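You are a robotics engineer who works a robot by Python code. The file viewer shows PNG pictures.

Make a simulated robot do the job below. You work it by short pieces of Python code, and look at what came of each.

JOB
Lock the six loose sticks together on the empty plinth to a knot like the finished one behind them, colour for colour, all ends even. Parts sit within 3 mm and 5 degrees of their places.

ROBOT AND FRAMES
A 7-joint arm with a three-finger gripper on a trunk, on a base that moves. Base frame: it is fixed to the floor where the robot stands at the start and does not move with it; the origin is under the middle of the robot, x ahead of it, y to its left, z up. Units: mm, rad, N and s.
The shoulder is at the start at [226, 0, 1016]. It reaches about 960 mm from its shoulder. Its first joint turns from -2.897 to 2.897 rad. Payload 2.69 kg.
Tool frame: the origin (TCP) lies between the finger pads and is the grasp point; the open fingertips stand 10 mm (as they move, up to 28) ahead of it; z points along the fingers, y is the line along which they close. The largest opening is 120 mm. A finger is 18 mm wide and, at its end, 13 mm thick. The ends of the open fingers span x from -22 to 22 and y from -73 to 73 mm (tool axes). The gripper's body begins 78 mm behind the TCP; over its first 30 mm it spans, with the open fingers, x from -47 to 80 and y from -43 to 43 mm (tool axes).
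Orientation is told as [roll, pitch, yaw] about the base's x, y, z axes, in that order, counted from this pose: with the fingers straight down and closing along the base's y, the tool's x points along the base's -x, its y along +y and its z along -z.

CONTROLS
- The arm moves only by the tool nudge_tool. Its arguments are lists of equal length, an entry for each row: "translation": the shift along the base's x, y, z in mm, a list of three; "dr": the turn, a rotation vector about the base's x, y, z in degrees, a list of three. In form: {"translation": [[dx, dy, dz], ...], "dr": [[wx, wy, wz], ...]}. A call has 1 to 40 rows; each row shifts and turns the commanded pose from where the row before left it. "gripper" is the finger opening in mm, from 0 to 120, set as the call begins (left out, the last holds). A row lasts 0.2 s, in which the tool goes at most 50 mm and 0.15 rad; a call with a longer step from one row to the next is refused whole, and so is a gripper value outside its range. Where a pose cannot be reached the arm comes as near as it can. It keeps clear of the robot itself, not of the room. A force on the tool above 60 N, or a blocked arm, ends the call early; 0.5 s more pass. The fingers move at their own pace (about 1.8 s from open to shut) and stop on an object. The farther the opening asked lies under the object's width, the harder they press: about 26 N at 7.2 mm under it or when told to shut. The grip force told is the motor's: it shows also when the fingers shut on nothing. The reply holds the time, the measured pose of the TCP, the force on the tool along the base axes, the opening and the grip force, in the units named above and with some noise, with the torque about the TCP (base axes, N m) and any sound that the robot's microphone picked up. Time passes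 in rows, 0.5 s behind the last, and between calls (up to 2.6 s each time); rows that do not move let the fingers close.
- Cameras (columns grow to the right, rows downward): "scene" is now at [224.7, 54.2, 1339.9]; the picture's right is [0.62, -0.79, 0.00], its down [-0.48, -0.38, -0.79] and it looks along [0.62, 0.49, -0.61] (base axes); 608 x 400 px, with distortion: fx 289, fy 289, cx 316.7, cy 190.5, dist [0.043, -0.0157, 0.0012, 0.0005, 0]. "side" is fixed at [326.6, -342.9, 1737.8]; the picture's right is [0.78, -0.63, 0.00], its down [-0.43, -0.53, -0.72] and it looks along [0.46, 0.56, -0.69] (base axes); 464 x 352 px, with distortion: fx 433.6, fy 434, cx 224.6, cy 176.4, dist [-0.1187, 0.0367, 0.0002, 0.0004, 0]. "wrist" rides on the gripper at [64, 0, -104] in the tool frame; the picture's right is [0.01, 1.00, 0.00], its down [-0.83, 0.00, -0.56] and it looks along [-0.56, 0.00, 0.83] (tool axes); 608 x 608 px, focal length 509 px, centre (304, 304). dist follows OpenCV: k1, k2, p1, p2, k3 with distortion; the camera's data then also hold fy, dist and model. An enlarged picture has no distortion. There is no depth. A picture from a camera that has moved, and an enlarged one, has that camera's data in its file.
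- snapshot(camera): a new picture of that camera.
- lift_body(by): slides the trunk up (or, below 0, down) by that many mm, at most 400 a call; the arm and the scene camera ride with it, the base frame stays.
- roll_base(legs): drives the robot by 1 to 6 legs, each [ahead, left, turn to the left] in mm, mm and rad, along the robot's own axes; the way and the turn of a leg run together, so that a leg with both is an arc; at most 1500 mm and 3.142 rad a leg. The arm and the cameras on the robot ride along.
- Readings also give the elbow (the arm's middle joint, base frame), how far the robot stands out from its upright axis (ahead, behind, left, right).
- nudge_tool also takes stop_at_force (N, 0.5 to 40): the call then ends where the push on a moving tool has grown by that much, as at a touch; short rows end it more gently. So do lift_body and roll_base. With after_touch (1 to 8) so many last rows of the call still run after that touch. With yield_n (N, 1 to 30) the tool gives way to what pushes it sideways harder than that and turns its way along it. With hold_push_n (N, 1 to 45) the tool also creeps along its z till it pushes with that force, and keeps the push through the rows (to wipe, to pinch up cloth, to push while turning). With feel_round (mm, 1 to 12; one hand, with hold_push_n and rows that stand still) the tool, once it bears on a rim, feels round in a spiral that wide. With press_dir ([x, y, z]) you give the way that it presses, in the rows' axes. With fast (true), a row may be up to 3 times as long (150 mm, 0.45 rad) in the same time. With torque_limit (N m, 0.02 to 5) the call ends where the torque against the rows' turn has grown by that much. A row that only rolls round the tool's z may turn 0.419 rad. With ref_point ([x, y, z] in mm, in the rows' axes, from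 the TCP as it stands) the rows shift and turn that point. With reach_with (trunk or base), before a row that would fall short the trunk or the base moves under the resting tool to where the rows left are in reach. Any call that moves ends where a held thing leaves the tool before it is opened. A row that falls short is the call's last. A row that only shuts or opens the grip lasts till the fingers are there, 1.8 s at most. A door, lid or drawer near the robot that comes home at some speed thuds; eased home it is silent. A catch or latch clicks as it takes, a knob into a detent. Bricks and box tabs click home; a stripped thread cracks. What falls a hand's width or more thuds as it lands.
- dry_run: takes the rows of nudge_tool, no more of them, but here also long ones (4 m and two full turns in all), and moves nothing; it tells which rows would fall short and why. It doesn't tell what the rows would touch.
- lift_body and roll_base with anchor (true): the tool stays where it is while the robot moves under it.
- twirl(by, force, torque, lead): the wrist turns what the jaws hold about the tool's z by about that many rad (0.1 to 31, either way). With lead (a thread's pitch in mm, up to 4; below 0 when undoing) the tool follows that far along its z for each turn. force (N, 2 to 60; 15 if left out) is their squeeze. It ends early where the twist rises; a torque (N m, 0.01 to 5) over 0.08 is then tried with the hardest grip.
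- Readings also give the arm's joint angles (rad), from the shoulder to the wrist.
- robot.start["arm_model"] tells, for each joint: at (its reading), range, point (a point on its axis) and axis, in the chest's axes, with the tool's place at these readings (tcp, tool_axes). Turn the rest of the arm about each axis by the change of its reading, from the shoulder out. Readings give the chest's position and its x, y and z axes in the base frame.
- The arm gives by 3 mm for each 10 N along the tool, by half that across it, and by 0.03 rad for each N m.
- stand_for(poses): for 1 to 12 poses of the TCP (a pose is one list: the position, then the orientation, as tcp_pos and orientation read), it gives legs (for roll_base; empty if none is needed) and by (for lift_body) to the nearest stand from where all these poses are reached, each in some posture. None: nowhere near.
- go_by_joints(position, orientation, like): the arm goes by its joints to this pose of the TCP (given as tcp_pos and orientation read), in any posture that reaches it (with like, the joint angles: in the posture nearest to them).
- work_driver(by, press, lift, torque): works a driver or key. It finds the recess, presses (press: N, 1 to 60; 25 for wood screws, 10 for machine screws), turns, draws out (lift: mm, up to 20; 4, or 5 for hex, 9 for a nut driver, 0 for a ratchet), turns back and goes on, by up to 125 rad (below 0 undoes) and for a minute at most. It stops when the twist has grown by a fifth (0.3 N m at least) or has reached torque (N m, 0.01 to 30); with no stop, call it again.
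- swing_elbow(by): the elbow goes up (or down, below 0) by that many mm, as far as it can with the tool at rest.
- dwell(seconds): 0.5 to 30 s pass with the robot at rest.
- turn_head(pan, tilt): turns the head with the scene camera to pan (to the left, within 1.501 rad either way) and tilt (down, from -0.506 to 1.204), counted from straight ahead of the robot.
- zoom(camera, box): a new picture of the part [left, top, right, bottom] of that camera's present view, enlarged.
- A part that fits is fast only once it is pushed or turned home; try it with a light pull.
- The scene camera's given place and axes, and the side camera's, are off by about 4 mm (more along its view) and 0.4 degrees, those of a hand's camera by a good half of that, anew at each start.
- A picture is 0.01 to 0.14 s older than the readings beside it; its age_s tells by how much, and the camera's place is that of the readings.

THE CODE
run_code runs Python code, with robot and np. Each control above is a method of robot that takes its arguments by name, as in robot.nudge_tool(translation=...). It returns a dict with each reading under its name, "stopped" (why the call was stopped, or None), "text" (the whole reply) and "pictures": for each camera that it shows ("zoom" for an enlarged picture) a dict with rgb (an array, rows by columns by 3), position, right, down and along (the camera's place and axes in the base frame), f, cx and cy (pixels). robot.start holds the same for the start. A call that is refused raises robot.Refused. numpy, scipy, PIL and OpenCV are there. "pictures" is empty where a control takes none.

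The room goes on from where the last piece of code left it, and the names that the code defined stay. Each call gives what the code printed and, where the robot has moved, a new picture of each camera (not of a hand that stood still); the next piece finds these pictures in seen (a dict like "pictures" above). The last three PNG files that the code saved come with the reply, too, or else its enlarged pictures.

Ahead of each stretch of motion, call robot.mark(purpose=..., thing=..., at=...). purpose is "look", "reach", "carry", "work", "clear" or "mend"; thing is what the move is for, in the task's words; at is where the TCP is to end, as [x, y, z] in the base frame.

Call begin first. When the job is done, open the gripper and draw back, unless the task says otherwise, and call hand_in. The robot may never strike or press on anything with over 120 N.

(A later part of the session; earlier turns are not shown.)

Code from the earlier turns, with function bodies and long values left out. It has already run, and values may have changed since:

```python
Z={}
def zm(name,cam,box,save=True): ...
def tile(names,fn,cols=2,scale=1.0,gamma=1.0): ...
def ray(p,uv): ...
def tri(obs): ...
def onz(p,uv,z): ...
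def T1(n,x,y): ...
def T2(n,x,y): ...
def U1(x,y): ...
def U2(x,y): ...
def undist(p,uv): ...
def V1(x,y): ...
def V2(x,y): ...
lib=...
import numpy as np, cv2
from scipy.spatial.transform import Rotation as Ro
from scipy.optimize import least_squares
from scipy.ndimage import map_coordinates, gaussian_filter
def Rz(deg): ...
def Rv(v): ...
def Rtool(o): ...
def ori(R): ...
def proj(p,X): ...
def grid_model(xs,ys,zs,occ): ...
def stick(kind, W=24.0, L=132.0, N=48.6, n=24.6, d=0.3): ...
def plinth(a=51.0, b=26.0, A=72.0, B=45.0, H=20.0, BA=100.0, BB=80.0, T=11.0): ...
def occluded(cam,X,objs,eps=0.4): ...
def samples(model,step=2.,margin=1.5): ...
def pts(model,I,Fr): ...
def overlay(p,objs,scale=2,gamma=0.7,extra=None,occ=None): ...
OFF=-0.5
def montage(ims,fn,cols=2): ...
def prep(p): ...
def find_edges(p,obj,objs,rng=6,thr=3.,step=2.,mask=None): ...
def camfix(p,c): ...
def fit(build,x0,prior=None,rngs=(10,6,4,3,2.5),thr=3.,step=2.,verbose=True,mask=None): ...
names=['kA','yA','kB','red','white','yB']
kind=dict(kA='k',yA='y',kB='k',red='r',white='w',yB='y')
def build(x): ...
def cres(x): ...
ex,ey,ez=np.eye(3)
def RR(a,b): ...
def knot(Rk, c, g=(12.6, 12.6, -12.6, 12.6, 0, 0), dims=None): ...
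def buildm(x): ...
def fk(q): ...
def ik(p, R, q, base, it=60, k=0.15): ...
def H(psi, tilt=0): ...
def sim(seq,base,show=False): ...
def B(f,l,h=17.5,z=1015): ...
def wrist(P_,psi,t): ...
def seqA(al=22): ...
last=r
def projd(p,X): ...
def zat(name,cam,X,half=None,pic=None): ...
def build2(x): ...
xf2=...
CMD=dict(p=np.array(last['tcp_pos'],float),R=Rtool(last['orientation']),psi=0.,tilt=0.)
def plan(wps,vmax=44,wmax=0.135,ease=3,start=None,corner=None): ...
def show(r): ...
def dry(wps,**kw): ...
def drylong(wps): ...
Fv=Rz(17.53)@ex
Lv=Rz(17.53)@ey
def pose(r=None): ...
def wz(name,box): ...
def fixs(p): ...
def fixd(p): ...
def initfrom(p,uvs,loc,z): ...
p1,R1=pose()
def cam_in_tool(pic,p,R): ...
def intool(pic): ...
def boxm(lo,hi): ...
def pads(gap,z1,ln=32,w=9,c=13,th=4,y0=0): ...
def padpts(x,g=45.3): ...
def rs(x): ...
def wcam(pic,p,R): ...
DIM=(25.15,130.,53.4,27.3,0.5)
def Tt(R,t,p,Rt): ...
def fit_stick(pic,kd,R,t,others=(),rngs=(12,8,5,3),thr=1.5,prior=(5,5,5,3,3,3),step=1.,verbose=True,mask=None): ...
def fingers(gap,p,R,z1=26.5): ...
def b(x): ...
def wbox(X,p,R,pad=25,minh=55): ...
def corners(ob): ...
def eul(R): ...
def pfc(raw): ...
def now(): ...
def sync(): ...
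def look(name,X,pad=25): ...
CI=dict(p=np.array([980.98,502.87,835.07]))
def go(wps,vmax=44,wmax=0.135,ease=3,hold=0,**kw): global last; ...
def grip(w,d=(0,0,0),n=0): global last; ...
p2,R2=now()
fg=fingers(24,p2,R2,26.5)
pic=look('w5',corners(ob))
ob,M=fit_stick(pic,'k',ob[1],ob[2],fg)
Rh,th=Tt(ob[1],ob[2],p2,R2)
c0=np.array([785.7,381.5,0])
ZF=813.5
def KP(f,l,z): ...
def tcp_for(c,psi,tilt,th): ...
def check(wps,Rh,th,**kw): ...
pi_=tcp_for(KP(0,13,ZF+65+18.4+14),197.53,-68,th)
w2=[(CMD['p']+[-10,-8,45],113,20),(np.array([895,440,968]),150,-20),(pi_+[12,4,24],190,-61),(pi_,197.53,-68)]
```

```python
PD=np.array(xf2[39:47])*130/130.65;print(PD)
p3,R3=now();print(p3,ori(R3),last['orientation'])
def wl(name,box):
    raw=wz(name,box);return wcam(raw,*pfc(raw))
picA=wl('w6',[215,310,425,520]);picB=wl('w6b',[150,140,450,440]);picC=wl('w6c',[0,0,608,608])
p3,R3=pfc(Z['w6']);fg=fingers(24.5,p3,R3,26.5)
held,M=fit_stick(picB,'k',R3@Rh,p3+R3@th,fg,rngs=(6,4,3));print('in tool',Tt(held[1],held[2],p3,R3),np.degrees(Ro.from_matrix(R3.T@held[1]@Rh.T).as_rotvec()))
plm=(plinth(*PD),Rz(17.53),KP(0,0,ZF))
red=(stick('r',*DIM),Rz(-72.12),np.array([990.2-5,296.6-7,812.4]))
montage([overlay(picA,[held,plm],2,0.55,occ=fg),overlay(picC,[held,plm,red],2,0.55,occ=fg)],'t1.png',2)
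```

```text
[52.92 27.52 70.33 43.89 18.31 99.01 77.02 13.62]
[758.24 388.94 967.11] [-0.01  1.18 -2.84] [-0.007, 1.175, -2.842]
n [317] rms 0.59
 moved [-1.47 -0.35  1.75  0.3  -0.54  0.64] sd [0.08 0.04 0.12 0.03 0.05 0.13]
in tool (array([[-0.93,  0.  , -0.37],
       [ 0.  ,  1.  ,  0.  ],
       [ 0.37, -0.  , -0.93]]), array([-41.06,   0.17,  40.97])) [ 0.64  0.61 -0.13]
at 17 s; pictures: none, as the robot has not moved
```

View /workdir/runs/start0/t1.png

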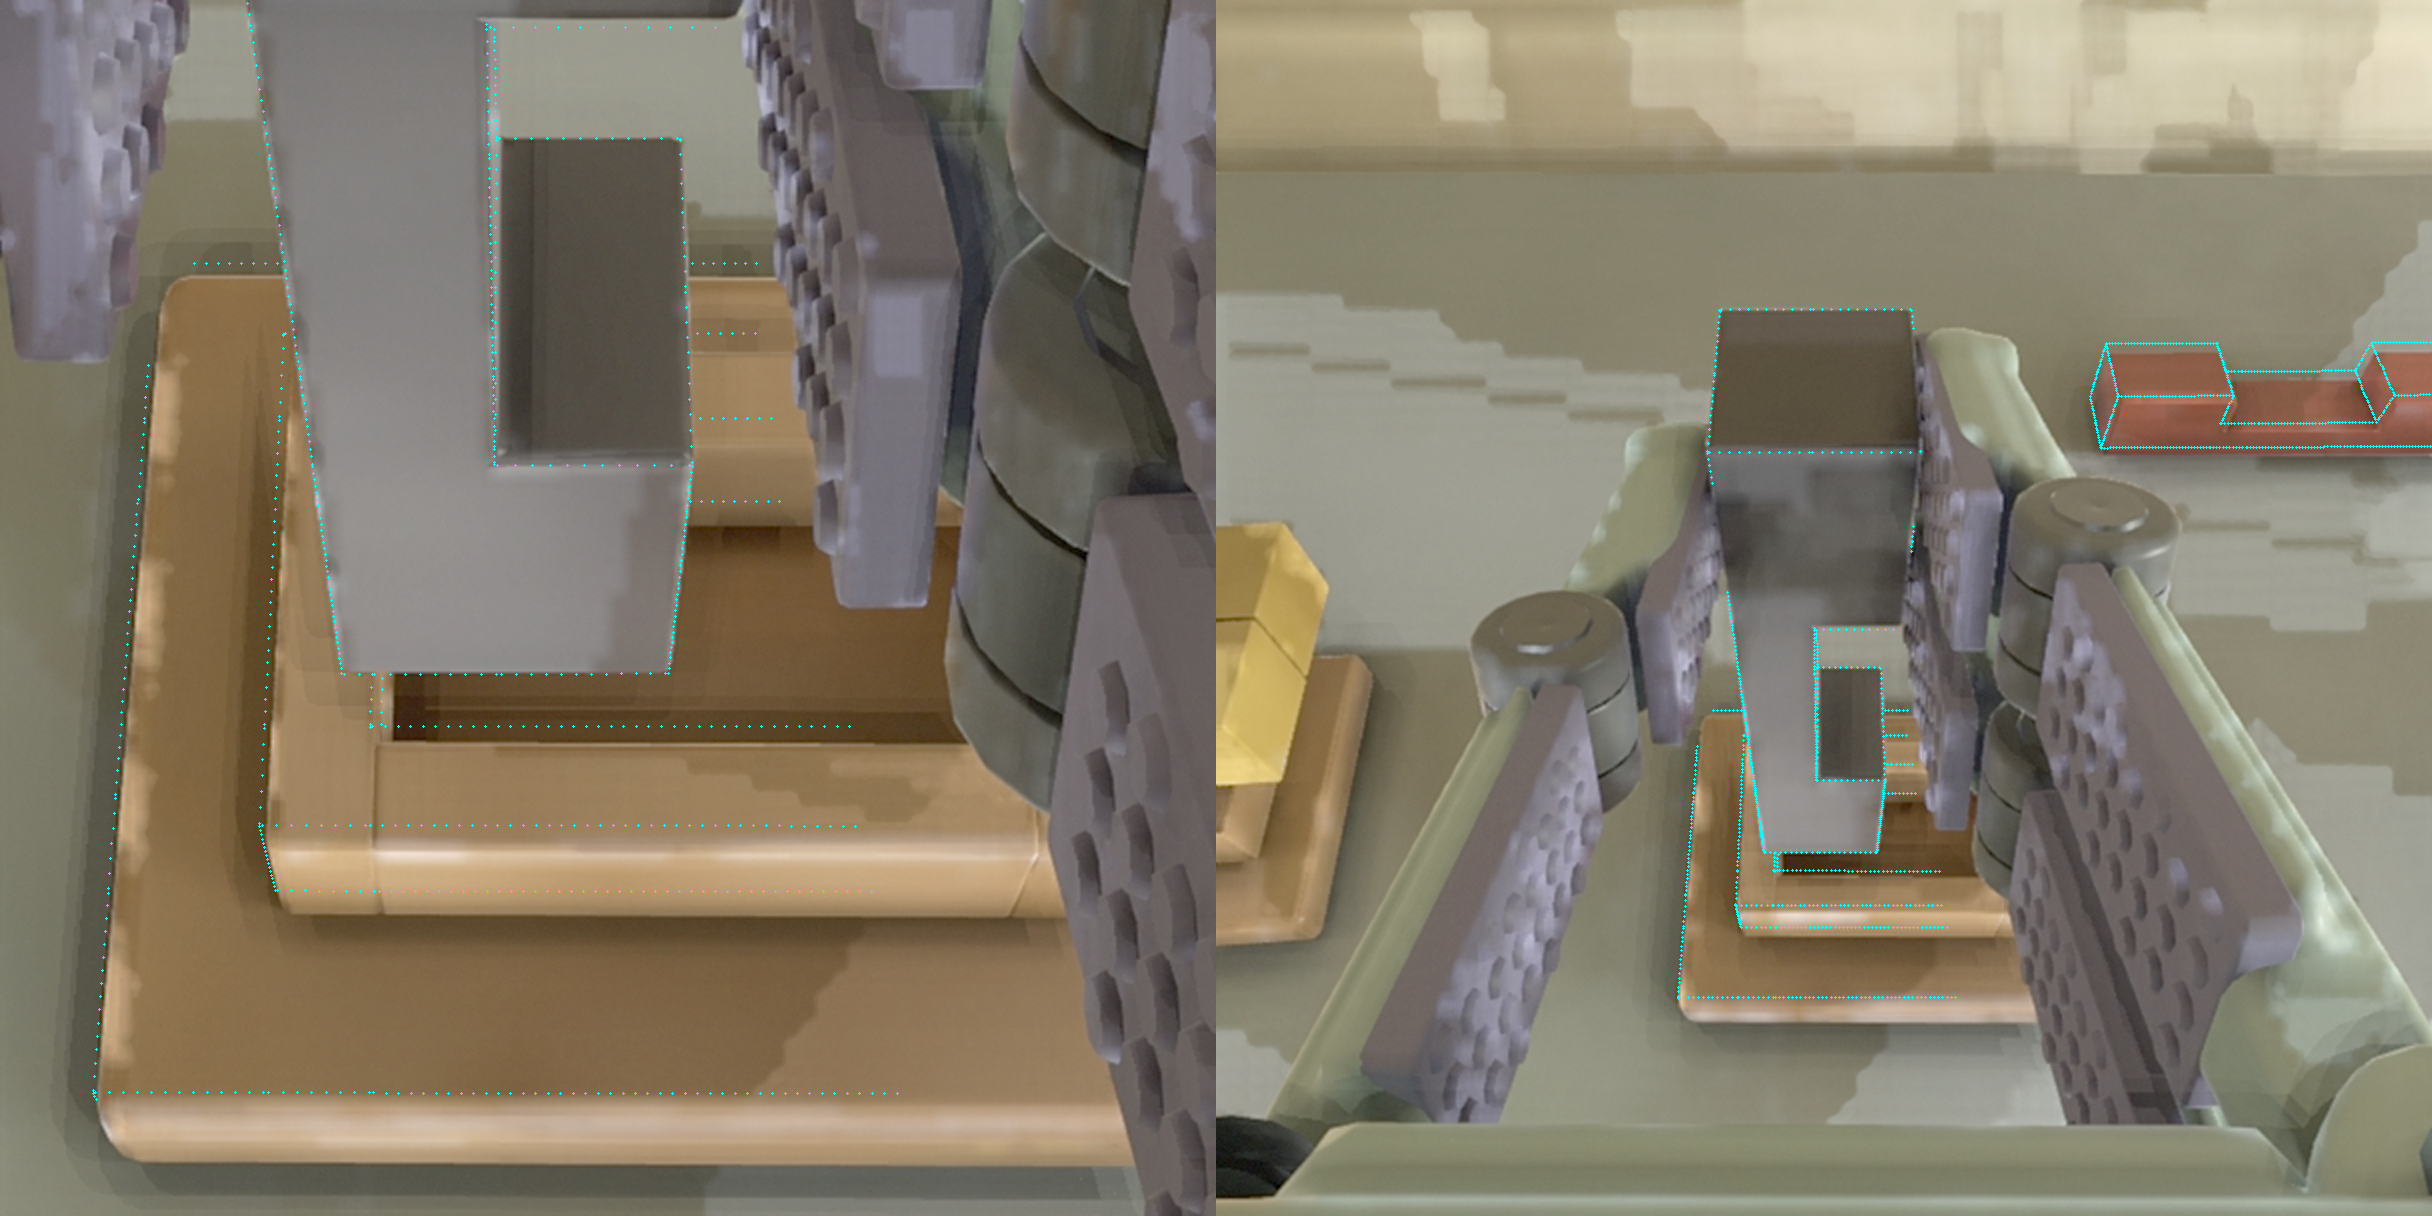

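```python
lib2=r'''
def grid_model(xs,ys,zs,occ,rad=lambda p0,p1:0.):
    G=[np.array(xs,float),np.array(ys,float),np.array(zs,float)]
    boxes=[(np.array([G[0][i],G[1][j],G[2][k]]),np.array([G[0][i+1],G[1][j+1],G[2][k+1]])) for i,j,k in zip(*np.nonzero(occ))]
    key=(occ.shape,occ.tobytes())
    if key not in _TOPO:
        O=np.pad(occ,1);T=[]
        for a in range(3):
            b,c=[(1,2),(0,2),(0,1)][a]
            for j in range(len(G[b])):
                for k in range(len(G[c])):
                    for i in range(len(G[a])-1):
                        q=[]
                        for dj in (0,1):
                            for dk in (0,1):
                                ix=[0,0,0];ix[a]=i+1;ix[b]=j+dj;ix[c]=k+dk
                                if O[tuple(ix)]: q.append((dj,dk))
                        if len(q) in (1,3):
                            i0=[0,0,0];i0[a]=i;i0[b]=j;i0[c]=k;i1=list(i0);i1[a]=i+1;n1=np.zeros(3);n2=np.zeros(3)
                            n1[b]=1-2*q[0][0];n2[c]=1-2*q[0][1];T.append((i0,i1,len(q)==1,n1,n2))
        _TOPO[key]=[np.array([t[k] for t in T]) for k in range(5)]
    i0,i1,cv,N1,N2=_TOPO[key]
    A=np.stack([G[a][i0[:,a]] for a in range(3)],1);B=np.stack([G[a][i1[:,a]] for a in range(3)],1)
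    r=np.array([rad(a,b) for a,b in zip(A,B)])*cv
    return boxes,list(zip(A,B,cv)),dict(A=A,B=B,N1=N1,N2=N2,r=r)
_TOPO={}
def stick(kind,W=25.,L=130.,N=53.,n=27.,d=0.5,r=0.6):
    h=W/2;xs=[-L/2,-N/2,-n/2,n/2,N/2,L/2];occ=np.ones((5,2,2),bool)
    if kind in 'ky': occ[1:4,1,:]=False
    if kind=='r': occ[1:4,:,1]=False
    if kind=='y': occ[2,:,1]=False
    return grid_model(xs,[-h,-d,h],[-h,-d,h],occ,lambda a,b:r)
def plinth(a=53.,b=27.5,A=71.,B=45.,H=18.,BA=100.,BB=78.,T=14.,r1=1.5,r2=3.):
    xs=[-BB/2,-B/2,-b/2,b/2,B/2,BB/2];ys=[-BA/2,-A/2,-a/2,a/2,A/2,BA/2];occ=np.zeros((5,5,2),bool)
    occ[:,:,0]=True;occ[1:4,1:4,1]=True;occ[2,2,1]=False
    return grid_model(xs,ys,[-T,0,H],occ,lambda p,q:r1 if q[2]>1 else r2)
def rpts(obj,I,Fr,cam):
    m,R,t=obj;E=m[2];A=E['A'][I];D=E['B'][I]-A;X=A+D*Fr[:,None];N1=E['N1'][I];N2=E['N2'][I];r=E['r'][I][:,None]
    V=(cam-t)@R-X;a=(V*N1).sum(1)[:,None];b=(V*N2).sum(1)[:,None]
    Mn=np.where(a*b<0,(abs(b)*N1+abs(a)*N2)/np.sqrt(a*a+b*b+1e-9),(N1+N2)/np.sqrt(2))
    return (X+r*(Mn-N1-N2))@R.T+t
def occluded(cam,X,objs,eps=0.4):
    out=np.zeros(len(X),bool)
    for m,R,t in objs:
        o=(cam-t)@R;Y=(X-t)@R;D=Y-o;Ln=np.linalg.norm(D,axis=1);D=D/Ln[:,None]
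        D=np.where(abs(D)<1e-9,1e-9,D)
        for lo,hi in m[0]:
            t1=(lo-o)/D;t2=(hi-o)/D
            tn=np.minimum(t1,t2).max(1);tf=np.minimum(np.maximum(t1,t2).min(1),Ln)
            out|=(tf-np.maximum(tn,0)>eps)
    return out
def overlay(p,objs,scale=2,gamma=0.7,extra=None,occ=None):
    im=(255*(p['rgb']/255.)**gamma).astype(np.uint8)
    im=cv2.resize(im,None,fx=scale,fy=scale,interpolation=cv2.INTER_CUBIC)
    for m,R,t in objs:
        I,Fr=samples(m,1.0,0.2);X,_=pts(m,I,Fr);X=X@R.T+t
        v=~occluded(p['position'],X,list(objs)+(occ or []))&((X-p['position'])@p['along']>10)
        for u in proj(p,rpts((m,R,t),I,Fr,p['position'])[v]):
            x,y=int(round((u[0]+OFF+.5)*scale-.5)),int(round((u[1]+OFF+.5)*scale-.5))
            if 0<=x<im.shape[1] and 0<=y<im.shape[0]: cv2.circle(im,(x,y),1,(0,255,255),-1)
    if extra is not None:
        for u in extra: cv2.circle(im,(int(round((u[0]+OFF+.5)*scale-.5)),int(round((u[1]+OFF+.5)*scale-.5))),1,(255,0,255),-1)
    return im
'''
src=lib.replace("u=proj(p,X);d=proj(p,X+T*.5)-u","X=rpts(obj,I,Fr,p['position']);u=proj(p,X);d=proj(p,X+T*.5)-u").replace("m,R,t=g(objs,i)[j];X,_=pts(m,I,Fr);e=((proj(pics[i],X@R.T+t)-u)*n).sum(1)","e=((proj(pics[i],rpts(g(objs,i)[j],I,Fr,pics[i]['position']))-u)*n).sum(1)")
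open('lib.py','w').write(src+lib2);exec(src+lib2)
# global sizes from the far cameras, with rounding, length held at 130
def build(x):
    c1,c2=x[0:6],x[6:12];zt,W,L,N,n,d=x[12:18];rs_,r1,r2=x[50:53]
    pics=[];objs=[];pairs=[]
    for k,nm in enumerate(names):
        q=x[18+3*k:21+3*k];objs.append((stick(kind[nm],W,L,N,n,d,rs_),Rz(q[2]),np.array([q[0],q[1],zt+W/2])))
    q=x[36:47];objs.append((plinth(*q[3:],r1,r2),Rz(q[2]),np.array([q[0],q[1],zt+q[-1]])))
    for k,nm in enumerate(names+['pl']):
        p=camfix(Z['s2_'+nm],c1);p['position']=p['position']+x[47:50]
        pics+=[camfix(Z['sc_'+nm],c1),camfix(Z['sd_'+nm],c2),p];pairs+=[(3*k+i,k) for i in range(3)]
    return pics,objs,pairs
xg,sdg,M=fit(build,np.r_[xf2,.6,1.5,3],prior=lambda x:np.r_[x[:12]/np.tile([3,3,5,.3,.3,.3],2)*2,x[47:50]/[1,1,.5],(x[14]-130)*50],step=2,rngs=(4,3,2.5))
print(xg[:12]);print(xg[12:18],sdg[12:18]);print(xg[18:36].reshape(-1,3));print(xg[36:],sdg[36:])
```

```text
n [202, 198, 202, 232, 228, 230, 184, 174, 209, 233, 199, 223, 182, 197, 183, 233, 232, 235, 417, 437, 422] rms 0.45
[ 1.73 -1.6  -4.67  0.41  0.13 -0.06 -1.6   1.12  5.87  0.11  0.05 -0.12]
[798.37  25.44 130.    52.24  26.44   0.21] [1.48 0.04 0.02 0.08 0.1  0.04]
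[[574.83 474.38 184.04]
 [613.76 385.3  197.5 ]
 [948.15 517.41 119.2 ]
 [983.25 293.15 -72.14]
 [786.03 191.72  17.66]
 [911.66  36.81 -68.44]]
[784.78 384.45  17.56  52.25  26.26  70.77  44.85  18.28  98.3   76.37  14.38  -0.42   0.5    0.31   1.1    2.11  -0.17] [1.66 1.58 0.11 0.16 0.19 0.14 0.18 0.07 0.15 0.24 0.15 0.17 0.33 0.14 0.09 0.3  0.32]
at 17 s; pictures: none, as the robot has not moved
```

```python
WP=[('w1_kB',45.3,25),('w3',56.5,24),('w4',56.5,24),('w5',24.5,26.5),('w6b',24.5,26.5)]
ini=[(Rz(119.3),None),(Rz(111.06),None)]
def initob(nm,R,t,gap,z1):
    p,Rt=pfc(Z[nm]);pic=wcam(Z[nm],p,Rt);fg=fingers(gap,p,Rt,z1);return pic,fg
DIM=(25.4,130.,52.6,26.6,0.3,1.0)
obs=[]
for (nm,gap,z1),(R,t) in zip(WP,[(Rz(119.3),np.array([965.66,537.93,812.27])+pfc(Z['w1_kB'])[0]-p1),(Rz(111.06),np.array([961.65,556.52,812.4])),(Rz(111.45),np.array([961.84,555.61,811.89])),(Rz(111.64),np.array([963.06,555.7,812.77])),(held[1],held[2])]):
    pic,fg=initob(nm,R,t,gap,z1);o,M=fit_stick(pic,'k',R,t,fg,rngs=(10,6,4),verbose=False);obs.append((pic,fg,o))
def b(x):
    m=stick('k',x[0],130,x[1],26.6,x[2],x[3]);O={}
    for i,(pic,fg,o) in enumerate(obs):
        y=x[4+6*i:10+6*i];O[i]=[(m,Rv(y[3:])@o[1],o[2]+y[:3])]+fg
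    return [o[0] for o in obs],O,[(i,0) for i in range(len(obs))]
x,s_,M=fit(b,np.r_[25.4,52.6,.3,1,np.zeros(30)],rngs=(4,3,3),thr=1.5,step=1);print(x[:4],s_[:4])
pics,O,_=b(x)
for i,(nm,_,_) in enumerate(WP): print(nm,O[i][0][2],eul(O[i][0][1]),Tt(O[i][0][1],O[i][0][2],*pfc(Z[nm]))[1])
wz('w6d',[258,345,358,445]);wz('w6e',[240,145,360,265])
montage([overlay(wcam(Z[n],*pfc(Z[n])),[O[4][0]],2,0.5) for n in ('w6d','w6e')],'t1.png',2)
```

```text
n [492, 345, 378, 313, 302] rms 0.47
[25.12 52.44  0.18  0.6 ] [0.03 0.13 0.02 0.1 ]
w1_kB [966.96 537.77 815.4 ] [ -0.05   0.05 119.23] [-50.81 -15.95 101.52]
w3 [962.09 555.47 813.05] [  0.12  -0.54 111.01] [-40.65   2.55  77.79]
w4 [962.17 555.1  812.45] [ -0.05  -0.46 111.42] [-41.64   0.31  40.81]
w5 [963.55 554.8  813.49] [ -0.04  -0.57 111.62] [-41.42   0.15  41.99]
w6b [778.44 395.4  914.57] [   1.87   89.44 -160.66] [-40.33   0.13  39.79]
at 17 s; pictures: none, as the robot has not moved
```

View /workdir/runs/start0/t1.png

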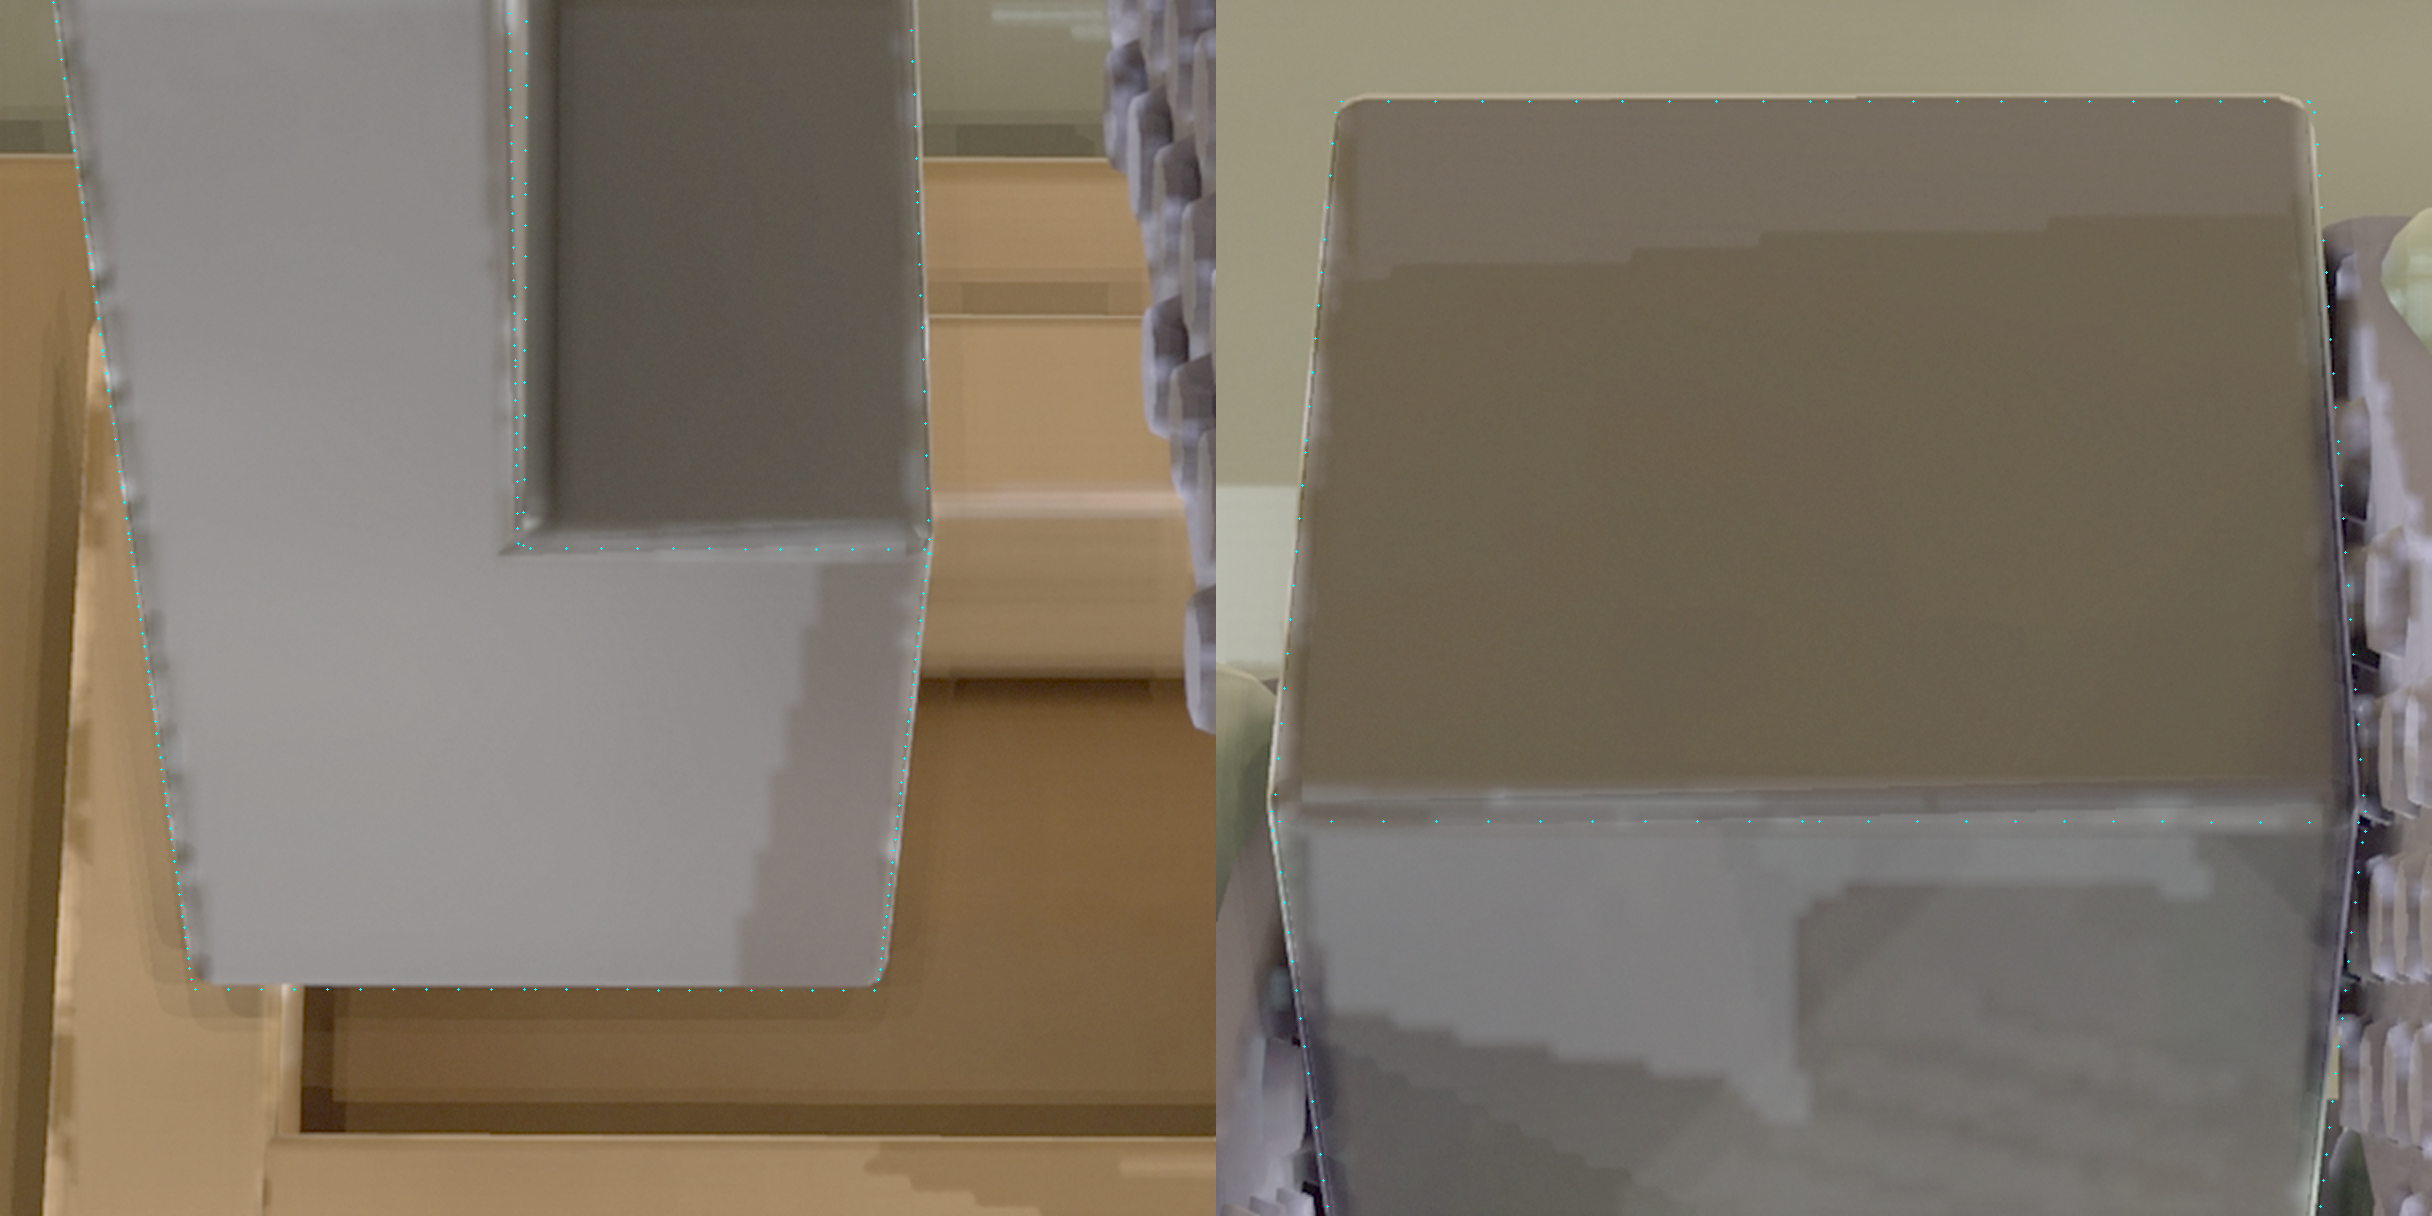

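```python
DIM=(25.3,130.,52.4,26.5,0.22,0.9)
PD=np.r_[xg[39:47],2.0,3.0]
p3,R3=pfc(Z['w6']);fg=fingers(24.5,p3,R3,26.5)
hp=[wcam(Z[n],p3,R3) for n in ('w6','w6b','w6d','w6e')]
held,M=fit_stick(hp,'k',held[1],held[2],fg,rngs=(8,5,4));print('in tool',Tt(held[1],held[2],p3,R3)[1],eul(R3.T@held[1]))
wz('w6f',[225,405,345,525]);wz('w6g',[300,340,420,460])
pp=[wcam(Z[n],p3,R3) for n in ('w6','w6f','w6g')]
sig=np.array([.3,.3,.3,.3,.3,.6,.6,.4,.4,.5])
def bp(x):
    return pp,[(plinth(*(PD+x[6:])),Rv(x[3:6])@Rz(17.55),KP(0,0,ZF)+x[:3]),held]+fg,[(i,0) for i in range(len(pp))]
x=np.zeros(16);x[:3]=-3.5*Fv-0.9*Lv
x,s_,M=fit(bp,x,prior=lambda x:np.r_[x[:3]/[5,5,2],x[3:6]/[.4,.4,.4],x[6:]/sig]*2,rngs=(10,7,5,4),thr=2,step=1);print(x,s_)
plm=bp(x)[1][0]
def rel(ob,ref):
    return ref[1].T@ob[1],ref[1].T@(ob[2]-ref[2])
Rr,tr_=rel(held,plm);print('centre',tr_,'bottom',tr_+Rr[:,0]*65,'axis',Rr[:,0]*57.3,'notch dir',Rr[:,1]*57.3)
montage([overlay(pp[i],[plm,held],1,0.55,extra=M[i][2],occ=fg) for i in range(3)],'t1.png',3);zm('dummy','wrist',[0,0,608,608],False);
```

```text
n [222, 310, 180, 60] rms 0.68
 moved [-0.98 -0.34  1.6   0.13 -0.29 -0.01] sd [0.04 0.02 0.06 0.01 0.02 0.06]
in tool [-39.99   0.19  39.41] [-179.9   -22.21  179.74]
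n [203, 158, 49] rms 0.73
[-2.89 -1.59  0.99 -0.16  0.7  -0.2  -0.04 -0.39 -0.28  0.05  0.34  1.28 -0.12  0.    0.61 -0.16] [0.17 0.11 0.53 0.12 0.11 0.04 0.11 0.09 0.11 0.11 0.12 0.15 0.23 0.2  0.11 0.22]
centre [ -1.03  16.14 100.51] bottom [-0.72 16.04 35.51] axis [  0.28  -0.09 -57.3 ] notch dir [  0.22 -57.3    0.09]
at 17 s; pictures: t1.png
```

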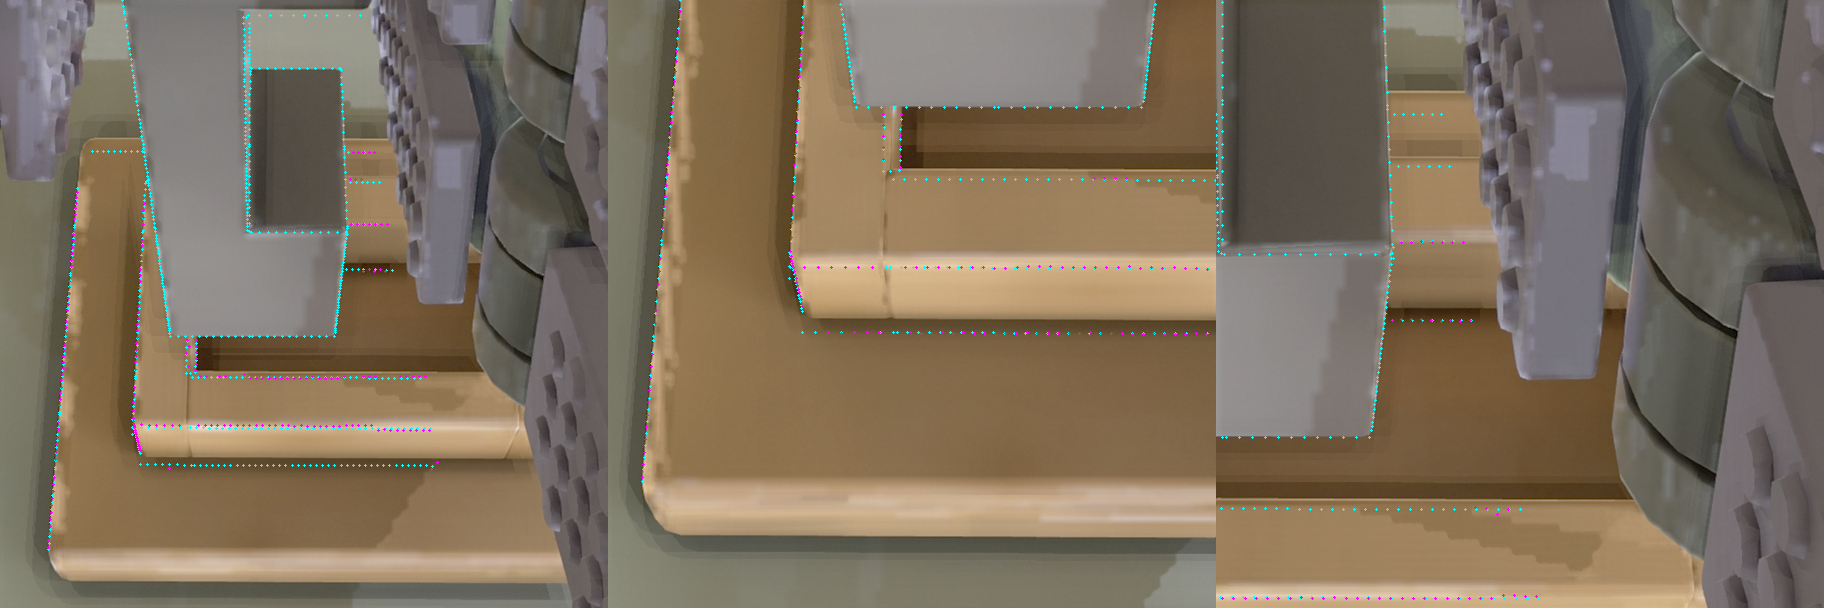

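View /workdir/runs/start0/t1.png

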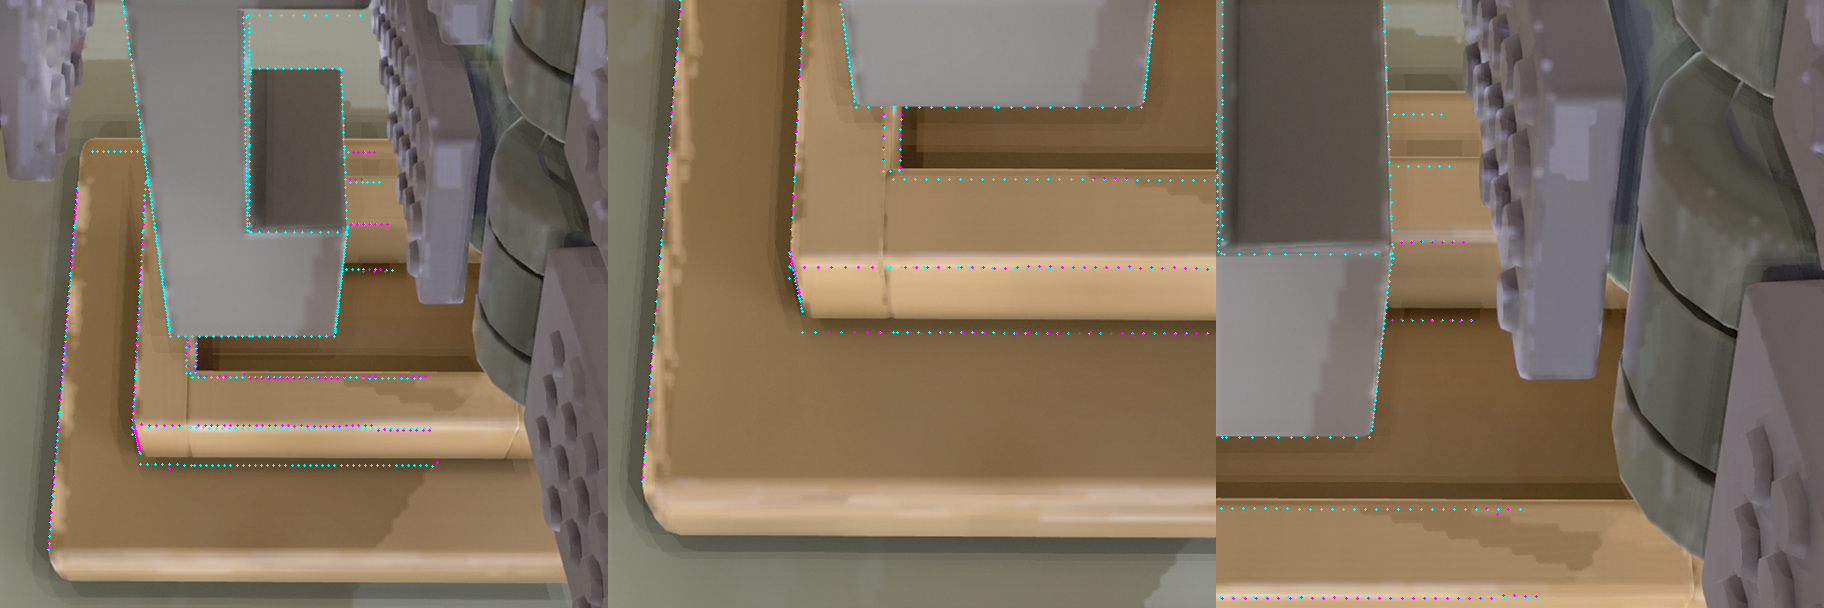

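```python
def fingers(gap,p,R,z1=26.5):
    o=[]
    for cx_,sg in ((0,-1),(13,1),(-13,1)):
        ys=sorted([sg*(gap/2+.3),sg*(gap/2+15)]);o.append((boxm([cx_-9.5,ys[0],z1-46],[cx_+9.5,ys[1],z1]),R,p))
        ys=sorted([sg*(gap/2+6),sg*(gap/2+26)]);o.append((boxm([cx_-11,ys[0],-80],[cx_+11,ys[1],z1-44]),R,p))
    o.append((boxm([-23,-43,-150],[23,43,-80]),R,p))
    return o
def subedge(p,uv,horiz=True,rng=4,w=8):
    g=prep(p);s=np.arange(-rng-1,rng+1.01,.1);k=np.arange(-w,w+1)
    if horiz: co=[(uv[1]+OFF+s)[:,None]+0*k,(uv[0]+OFF+k)[None,:]+0*s[:,None]]
    else: co=[(uv[1]+OFF+k)[None,:]+0*s[:,None],(uv[0]+OFF+s)[:,None]+0*k]
    pr=np.array([map_coordinates(g[c],co,order=3,mode='nearest').mean(1) for c in range(3)]);gr=np.sqrt(((pr[:,20:]-pr[:,:-20])**2).sum(0));j=gr.argmax();d=s[10:-10][j]
    return (uv[0],uv[1]+d) if horiz else (uv[0]+d,uv[1])
def edge_res(p,obj,a,b_,uv):
    # distance (px) from uv to the model edge that runs through local points a-b
    m,R,t=obj;E=m[2];mid=(np.array(a,float)+b_)/2;dirn=np.abs(np.array(b_,float)-a).argmax()
    c=[i for i in range(len(E['A'])) if np.abs(E['B'][i]-E['A'][i]).argmax()==dirn]
    i=min(c,key=lambda i:np.linalg.norm((E['A'][i]+E['B'][i])/2-mid))
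    u=proj(p,rpts(obj,np.array([i,i]),np.array([0.,1.]),p['position']));d=u[1]-u[0];d/=np.linalg.norm(d)
    return (uv[0]-u[0][0])*d[1]-(uv[1]-u[0][1])*d[0]
def EY(x,z): return ((x,-1,z),(x,1,z))
def EX(y,z): return ((-1,y,z),(1,y,z))
pa=pp[0]
obsE=[(EY(38,0),(115,138.5),1),(EY(38,0),(368,140),1),(EY(22,18),(370,176.5),1),(EY(13,0),(400,263),1),(EY(-13,18),(230,371.5),1),(EY(-13,18),(450,372),1),(EY(-22,0),(200,457),1),(EY(-22,0),(480,458),1),(EY(-38,0),(120,581),1),(EY(-38,0),(520,583),1),
(EX(26,0),(196.5,352),0),(EX(35,18),(137,380),0),(EX(35,18),(143,250),0),(EX(49,0),(52,520),0),(EX(49,0),(78,175),0)]
obsE=[(e,subedge(pa,uv,h,3,6 if h else 3)) for e,uv,h in obsE];print([np.round(o[1],1) for o in obsE])
def plob(x): return (plinth(*(PD+x[6:])),Rv(x[3:6])@Rz(17.55),KP(0,0,ZF)+x[:3])
def rs(x):
    o=plob(x);return np.r_[[edge_res(pa,o,*e,uv)/.7 for e,uv in obsE],x[:3]/[5,5,2],x[3:6]/[.4,.4,.4],x[6:]/sig]
s=least_squares(rs,np.zeros(16));print(s.x,s.fun[:15],np.sqrt(np.diag(np.linalg.inv(s.jac.T@s.jac))))
plm=plob(s.x);fg=fingers(24.5,p3,R3,26.5)
Rr,tr_=rel(held,plm);print('centre',tr_,'bottom',tr_+Rr[:,0]*65,'axis',Rr[:,0]*57.3,'notch dir',Rr[:,1]*57.3)
montage([overlay(pa,[plm,held],2,0.55,occ=fg)],'t1.png',1)
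```

```text
[array([115. , 137.4]), array([368. , 138.4]), array([370. , 175.7]), array([400. , 262.9]), array([230. , 371.2]), array([450., 372.]), array([200. , 457.3]), array([480. , 458.4]), array([120., 581.]), array([520. , 583.1]), array([196.6, 352. ]), array([135.1, 380. ]), array([141.8, 250. ]), array([ 50.8, 520. ]), array([ 78.6, 175. ])]
[-4.78 -2.81  7.9  -0.62  2.21 -0.04  0.26  0.43 -0.4  -2.04  0.71  0.58  5.35  0.   -0.98 -0.13] [ 2.01  3.   -0.89 -3.12 -1.15 -0.4  -3.52 -2.47  2.17  4.42  0.69 -0.49 -0.52  0.11  0.3 ] [0.34 0.22 1.07 0.27 0.29 0.1  0.24 0.2  0.24 0.21 0.27 0.33 0.37 0.4  0.35 0.44]
centre [-1.32 16.75 93.63] bottom [ 0.79 16.64 28.66] axis [  1.86  -0.1  -57.27] notch dir [  0.06 -57.3    0.1 ]
at 17 s; pictures: t1.png
```

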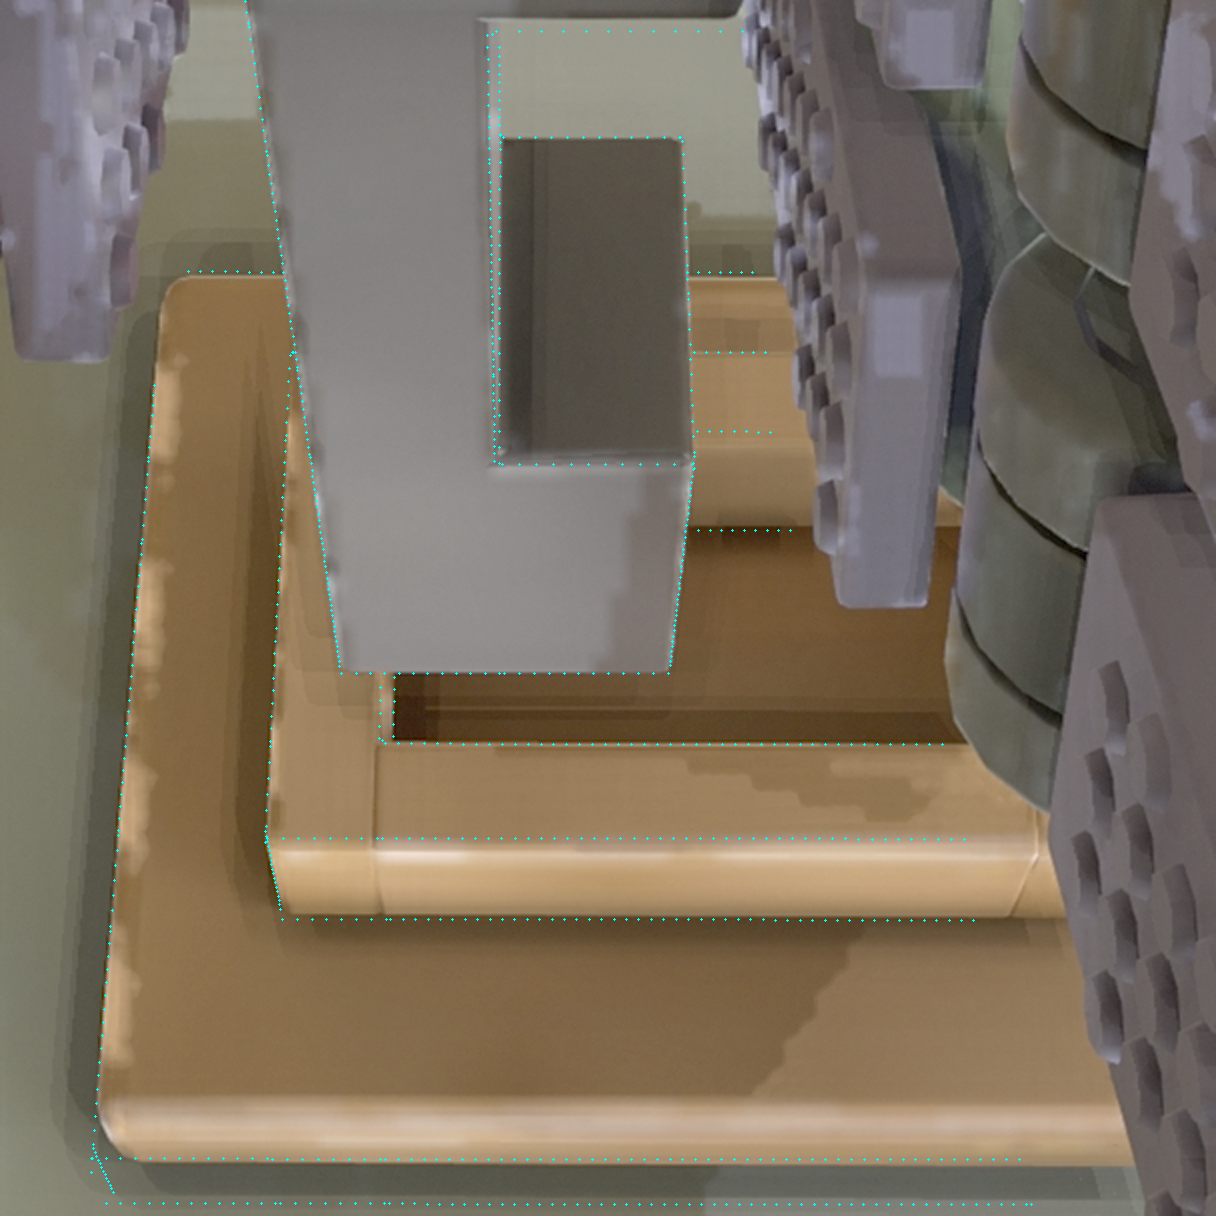

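```python
def sil_res(p,R,t,axis,c,z,r,side,uv):
    """px distance of uv from the outline of a rounded edge (cylinder of radius r along the other level axis, centre c,z in local coords); side: +1 outline toward +axis"""
    o,d=ray(p,uv);o=R.T@(o-t);d=R.T@d;d2=np.array([d[axis],d[2]]);k=np.linalg.norm(d2);d2/=k;n=np.array([-d2[1],d2[0]]);n*=np.sign(n[0])
    v=np.array([c-o[axis],z-o[2]]);return (v@n+side*r)/(v@d2)*p['f']*k
def pl_edges(D):
    a,b,A,B,Hh,BA,BB,T,r1,r2=D
    return dict(base_far=(0,BB/2-r2,-r2,r2,1),base_near=(0,-BB/2+r2,-T+r2,r2,-1),out_far=(0,B/2-r1,Hh-r1,r1,1),floor_far=(0,b/2+r1,r1,r1,-1),in_near=(0,-b/2-r1,Hh-r1,r1,1),foot_near=(0,-B/2+r1,r1,r1,-1),
      floor_left=(1,a/2+r1,r1,r1,-1),out_left=(1,A/2-r1,Hh-r1,r1,1),base_left=(1,BA/2-r2,-r2,r2,1),floor_right=(1,-a/2-r1,r1,r1,1),out_right=(1,-A/2+r1,Hh-r1,r1,-1),base_right=(1,-BA/2+r2,-r2,r2,-1))
lab=['base_far','base_far','out_far','floor_far','in_near','in_near','foot_near','foot_near','base_near','base_near','floor_left','out_left','out_left','base_left','base_left']
def fitpl(obs,x0=None,sz=2,srot=.4):
    def rs(x):
        o=plob(x);E=pl_edges(PD+x[6:]);return np.r_[[sil_res(p,o[1],o[2],*E[l],uv)/.7 for p,l,uv in obs],x[:3]/[5,5,sz],x[3:6]/srot,x[6:]/sig]
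    s=least_squares(rs,np.zeros(16));print('x',s.x,'\nres',s.fun[:len(obs)],'\nsd',np.sqrt(np.diag(np.linalg.inv(s.jac.T@s.jac))));return plob(s.x),s.x
sig=np.array([.3,.3,.5,.5,.4,.8,.8,.6,.5,.7])
obs6=[(pa,l,o[1]) for l,o in zip(lab,obsE)]
plm,x=fitpl(obs6)
def report(held,plm):
    Rr,tr_=rel(held,plm);print('centre',tr_,'bottom',tr_+Rr[:,0]*65,'axis',Rr[:,0]*57.3,'notch dir',Rr[:,1]*57.3)
report(held,plm)
montage([overlay(pa,[plm,held],2,0.55,occ=fg)],'t1.png',1)
```

```text
x [-2.32 -1.57  2.22  0.11  0.13 -0.25 -0.06 -0.44 -0.21 -0.24  0.1   0.93  2.11  0.13 -0.64 -1.26] 
res [-0.19 -0.54  0.06  0.98  0.04 -0.4   0.14 -0.33  0.15  0.09  0.16  0.1   0.1  -0.49  0.13] 
sd [0.41 0.26 1.24 0.29 0.28 0.1  0.26 0.24 0.33 0.32 0.36 0.4  0.48 0.57 0.36 0.6 ]
centre [-0.5  16.43 99.27] bottom [-0.89 16.24 34.28] axis [ -0.35  -0.17 -57.3 ] notch dir [  0.27 -57.3    0.17]
at 17 s; pictures: t1.png
```

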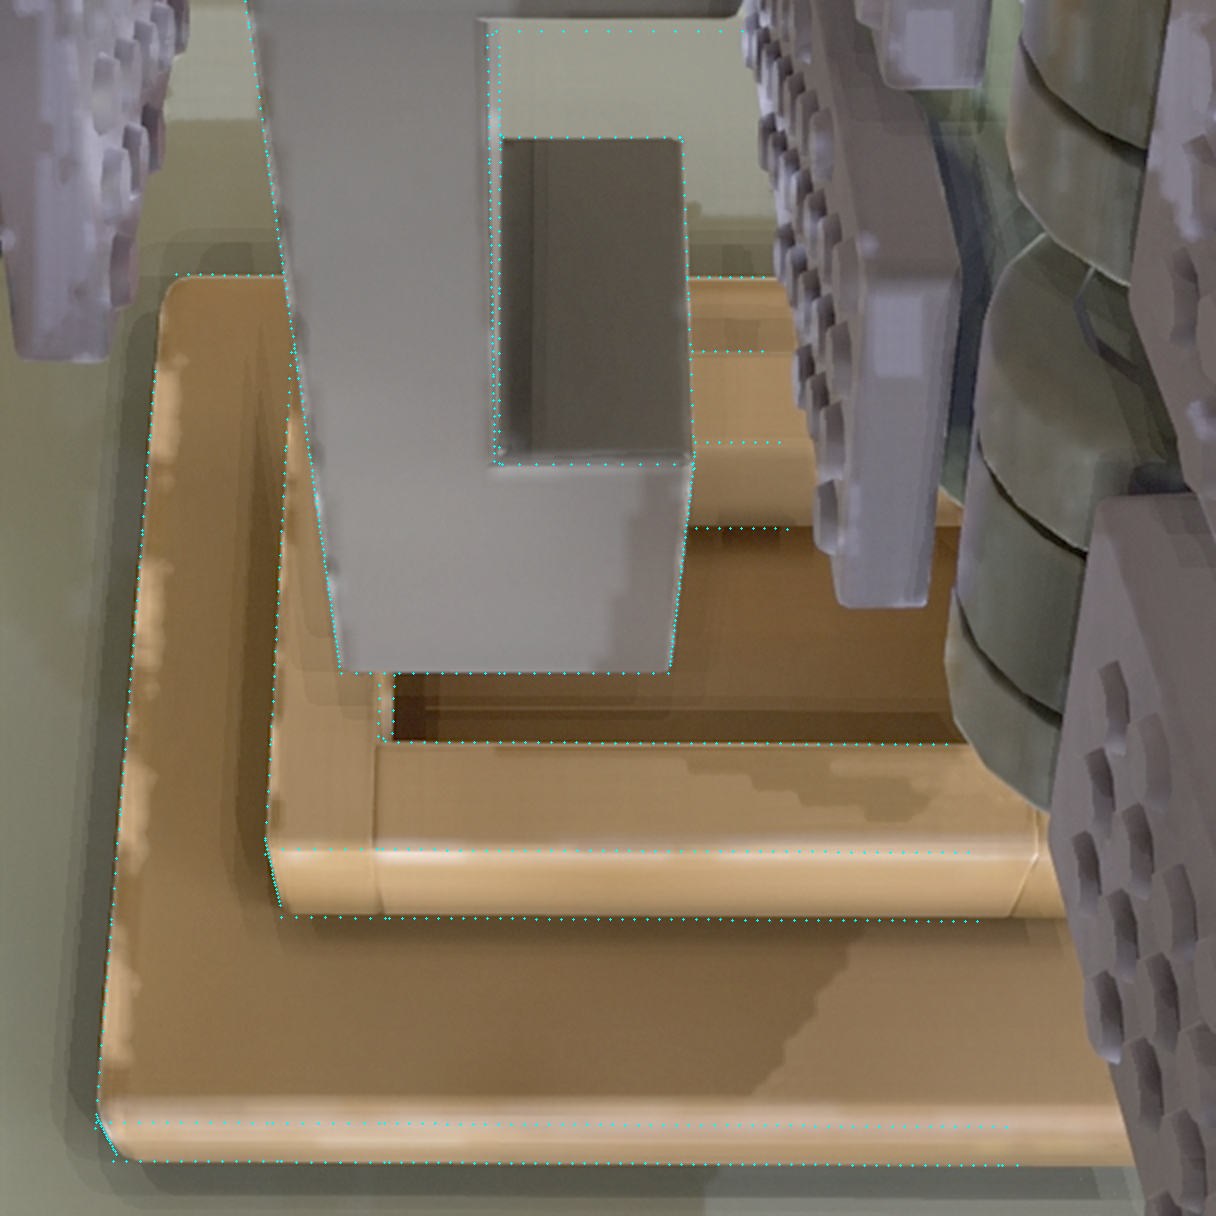

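```python
def is_sil(obj,I,Fr,cam):
    m,R,t=obj;E=m[2];X=E['A'][I]+(E['B'][I]-E['A'][I])*Fr[:,None];V=(cam-t)@R-X
    return ((V*E['N1'][I]).sum(1)*(V*E['N2'][I]).sum(1)<0)&np.array([e[2] for e in m[1]])[I]
src2=src.replace("    H,W=p['rgb'].shape[:2];v&=","    if SIL[0]: v&=is_sil(obj,I,Fr,p['position'])\n    H,W=p['rgb'].shape[:2];v&=")
SIL=[True];exec(src2+lib2)
I3=np.eye(3);O3=np.zeros(3)
def tcam(name): return wcam(Z[name],O3,I3)
fgt=fingers(24.5,O3,I3)
for nms in (['w5'],['w6','w6b','w6d','w6e'],['w5','w6','w6b','w6d','w6e']):
    h,M=fit_stick([tcam(n) for n in nms],'k',Rv([0,0.3,0])@Rh,np.array([-41.4,.15,42.]),fgt,rngs=(10,8,5,4),thr=3,verbose=False);print(h[2],eul(h[1]),[len(m[0]) for m in M])
def b(x):
    return [tcam(n) for n in nms],[(stick('k',x[6],130,x[7],26.5,x[8],x[9]),Rv(x[3:6])@h[1],h[2]+x[:3])]+fgt,[(i,0) for i in range(5)]
x,s_,M=fit(b,np.r_[np.zeros(6),25.3,52.4,.22,.9],prior=lambda x:(x[9:]-.9)/.1,rngs=(10,8,5,4),thr=3,step=1);print(x,s_);h2=b(x)[1][0];print(h2[2],eul(h2[1]))
for hh in (h,h2): report((hh[0],R3@hh[1],p3+R3@hh[2]),plm)
montage([overlay(tcam(n),[h2],1,0.5,extra=M[i][2],occ=fgt) for i,n in enumerate(nms)],'t1.png',3)
```

```text
[-41.24   0.23  41.75] [-179.87  -21.48  179.72] [247]
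[-40.24   0.11  39.87] [-179.89  -22.03  179.66] [157, 272, 129, 72]
[-40.5    0.13  40.33] [-179.69  -21.89  179.7 ] [269, 166, 268, 129, 73]
n [257, 177, 259, 130, 70] rms 0.67
[-0.72  0.03  1.26 -0.07 -0.26 -0.02 25.58 53.53  1.02  0.74] [0.09 0.01 0.14 0.05 0.04 0.02 0.03 0.17 0.05 0.09]
[-41.22   0.16  41.59] [-179.62  -21.63  179.65]
centre [ 0.17 16.49 98.45] bottom [-0.58 16.25 33.45] axis [ -0.66  -0.21 -57.3 ] notch dir [  0.07 -57.3    0.21]
centre [ 1.05 16.46 97.3 ] bottom [ 0.01 16.17 32.31] axis [ -0.92  -0.26 -57.29] notch dir [  0.02 -57.3    0.26]
at 17 s; pictures: t1.png
```

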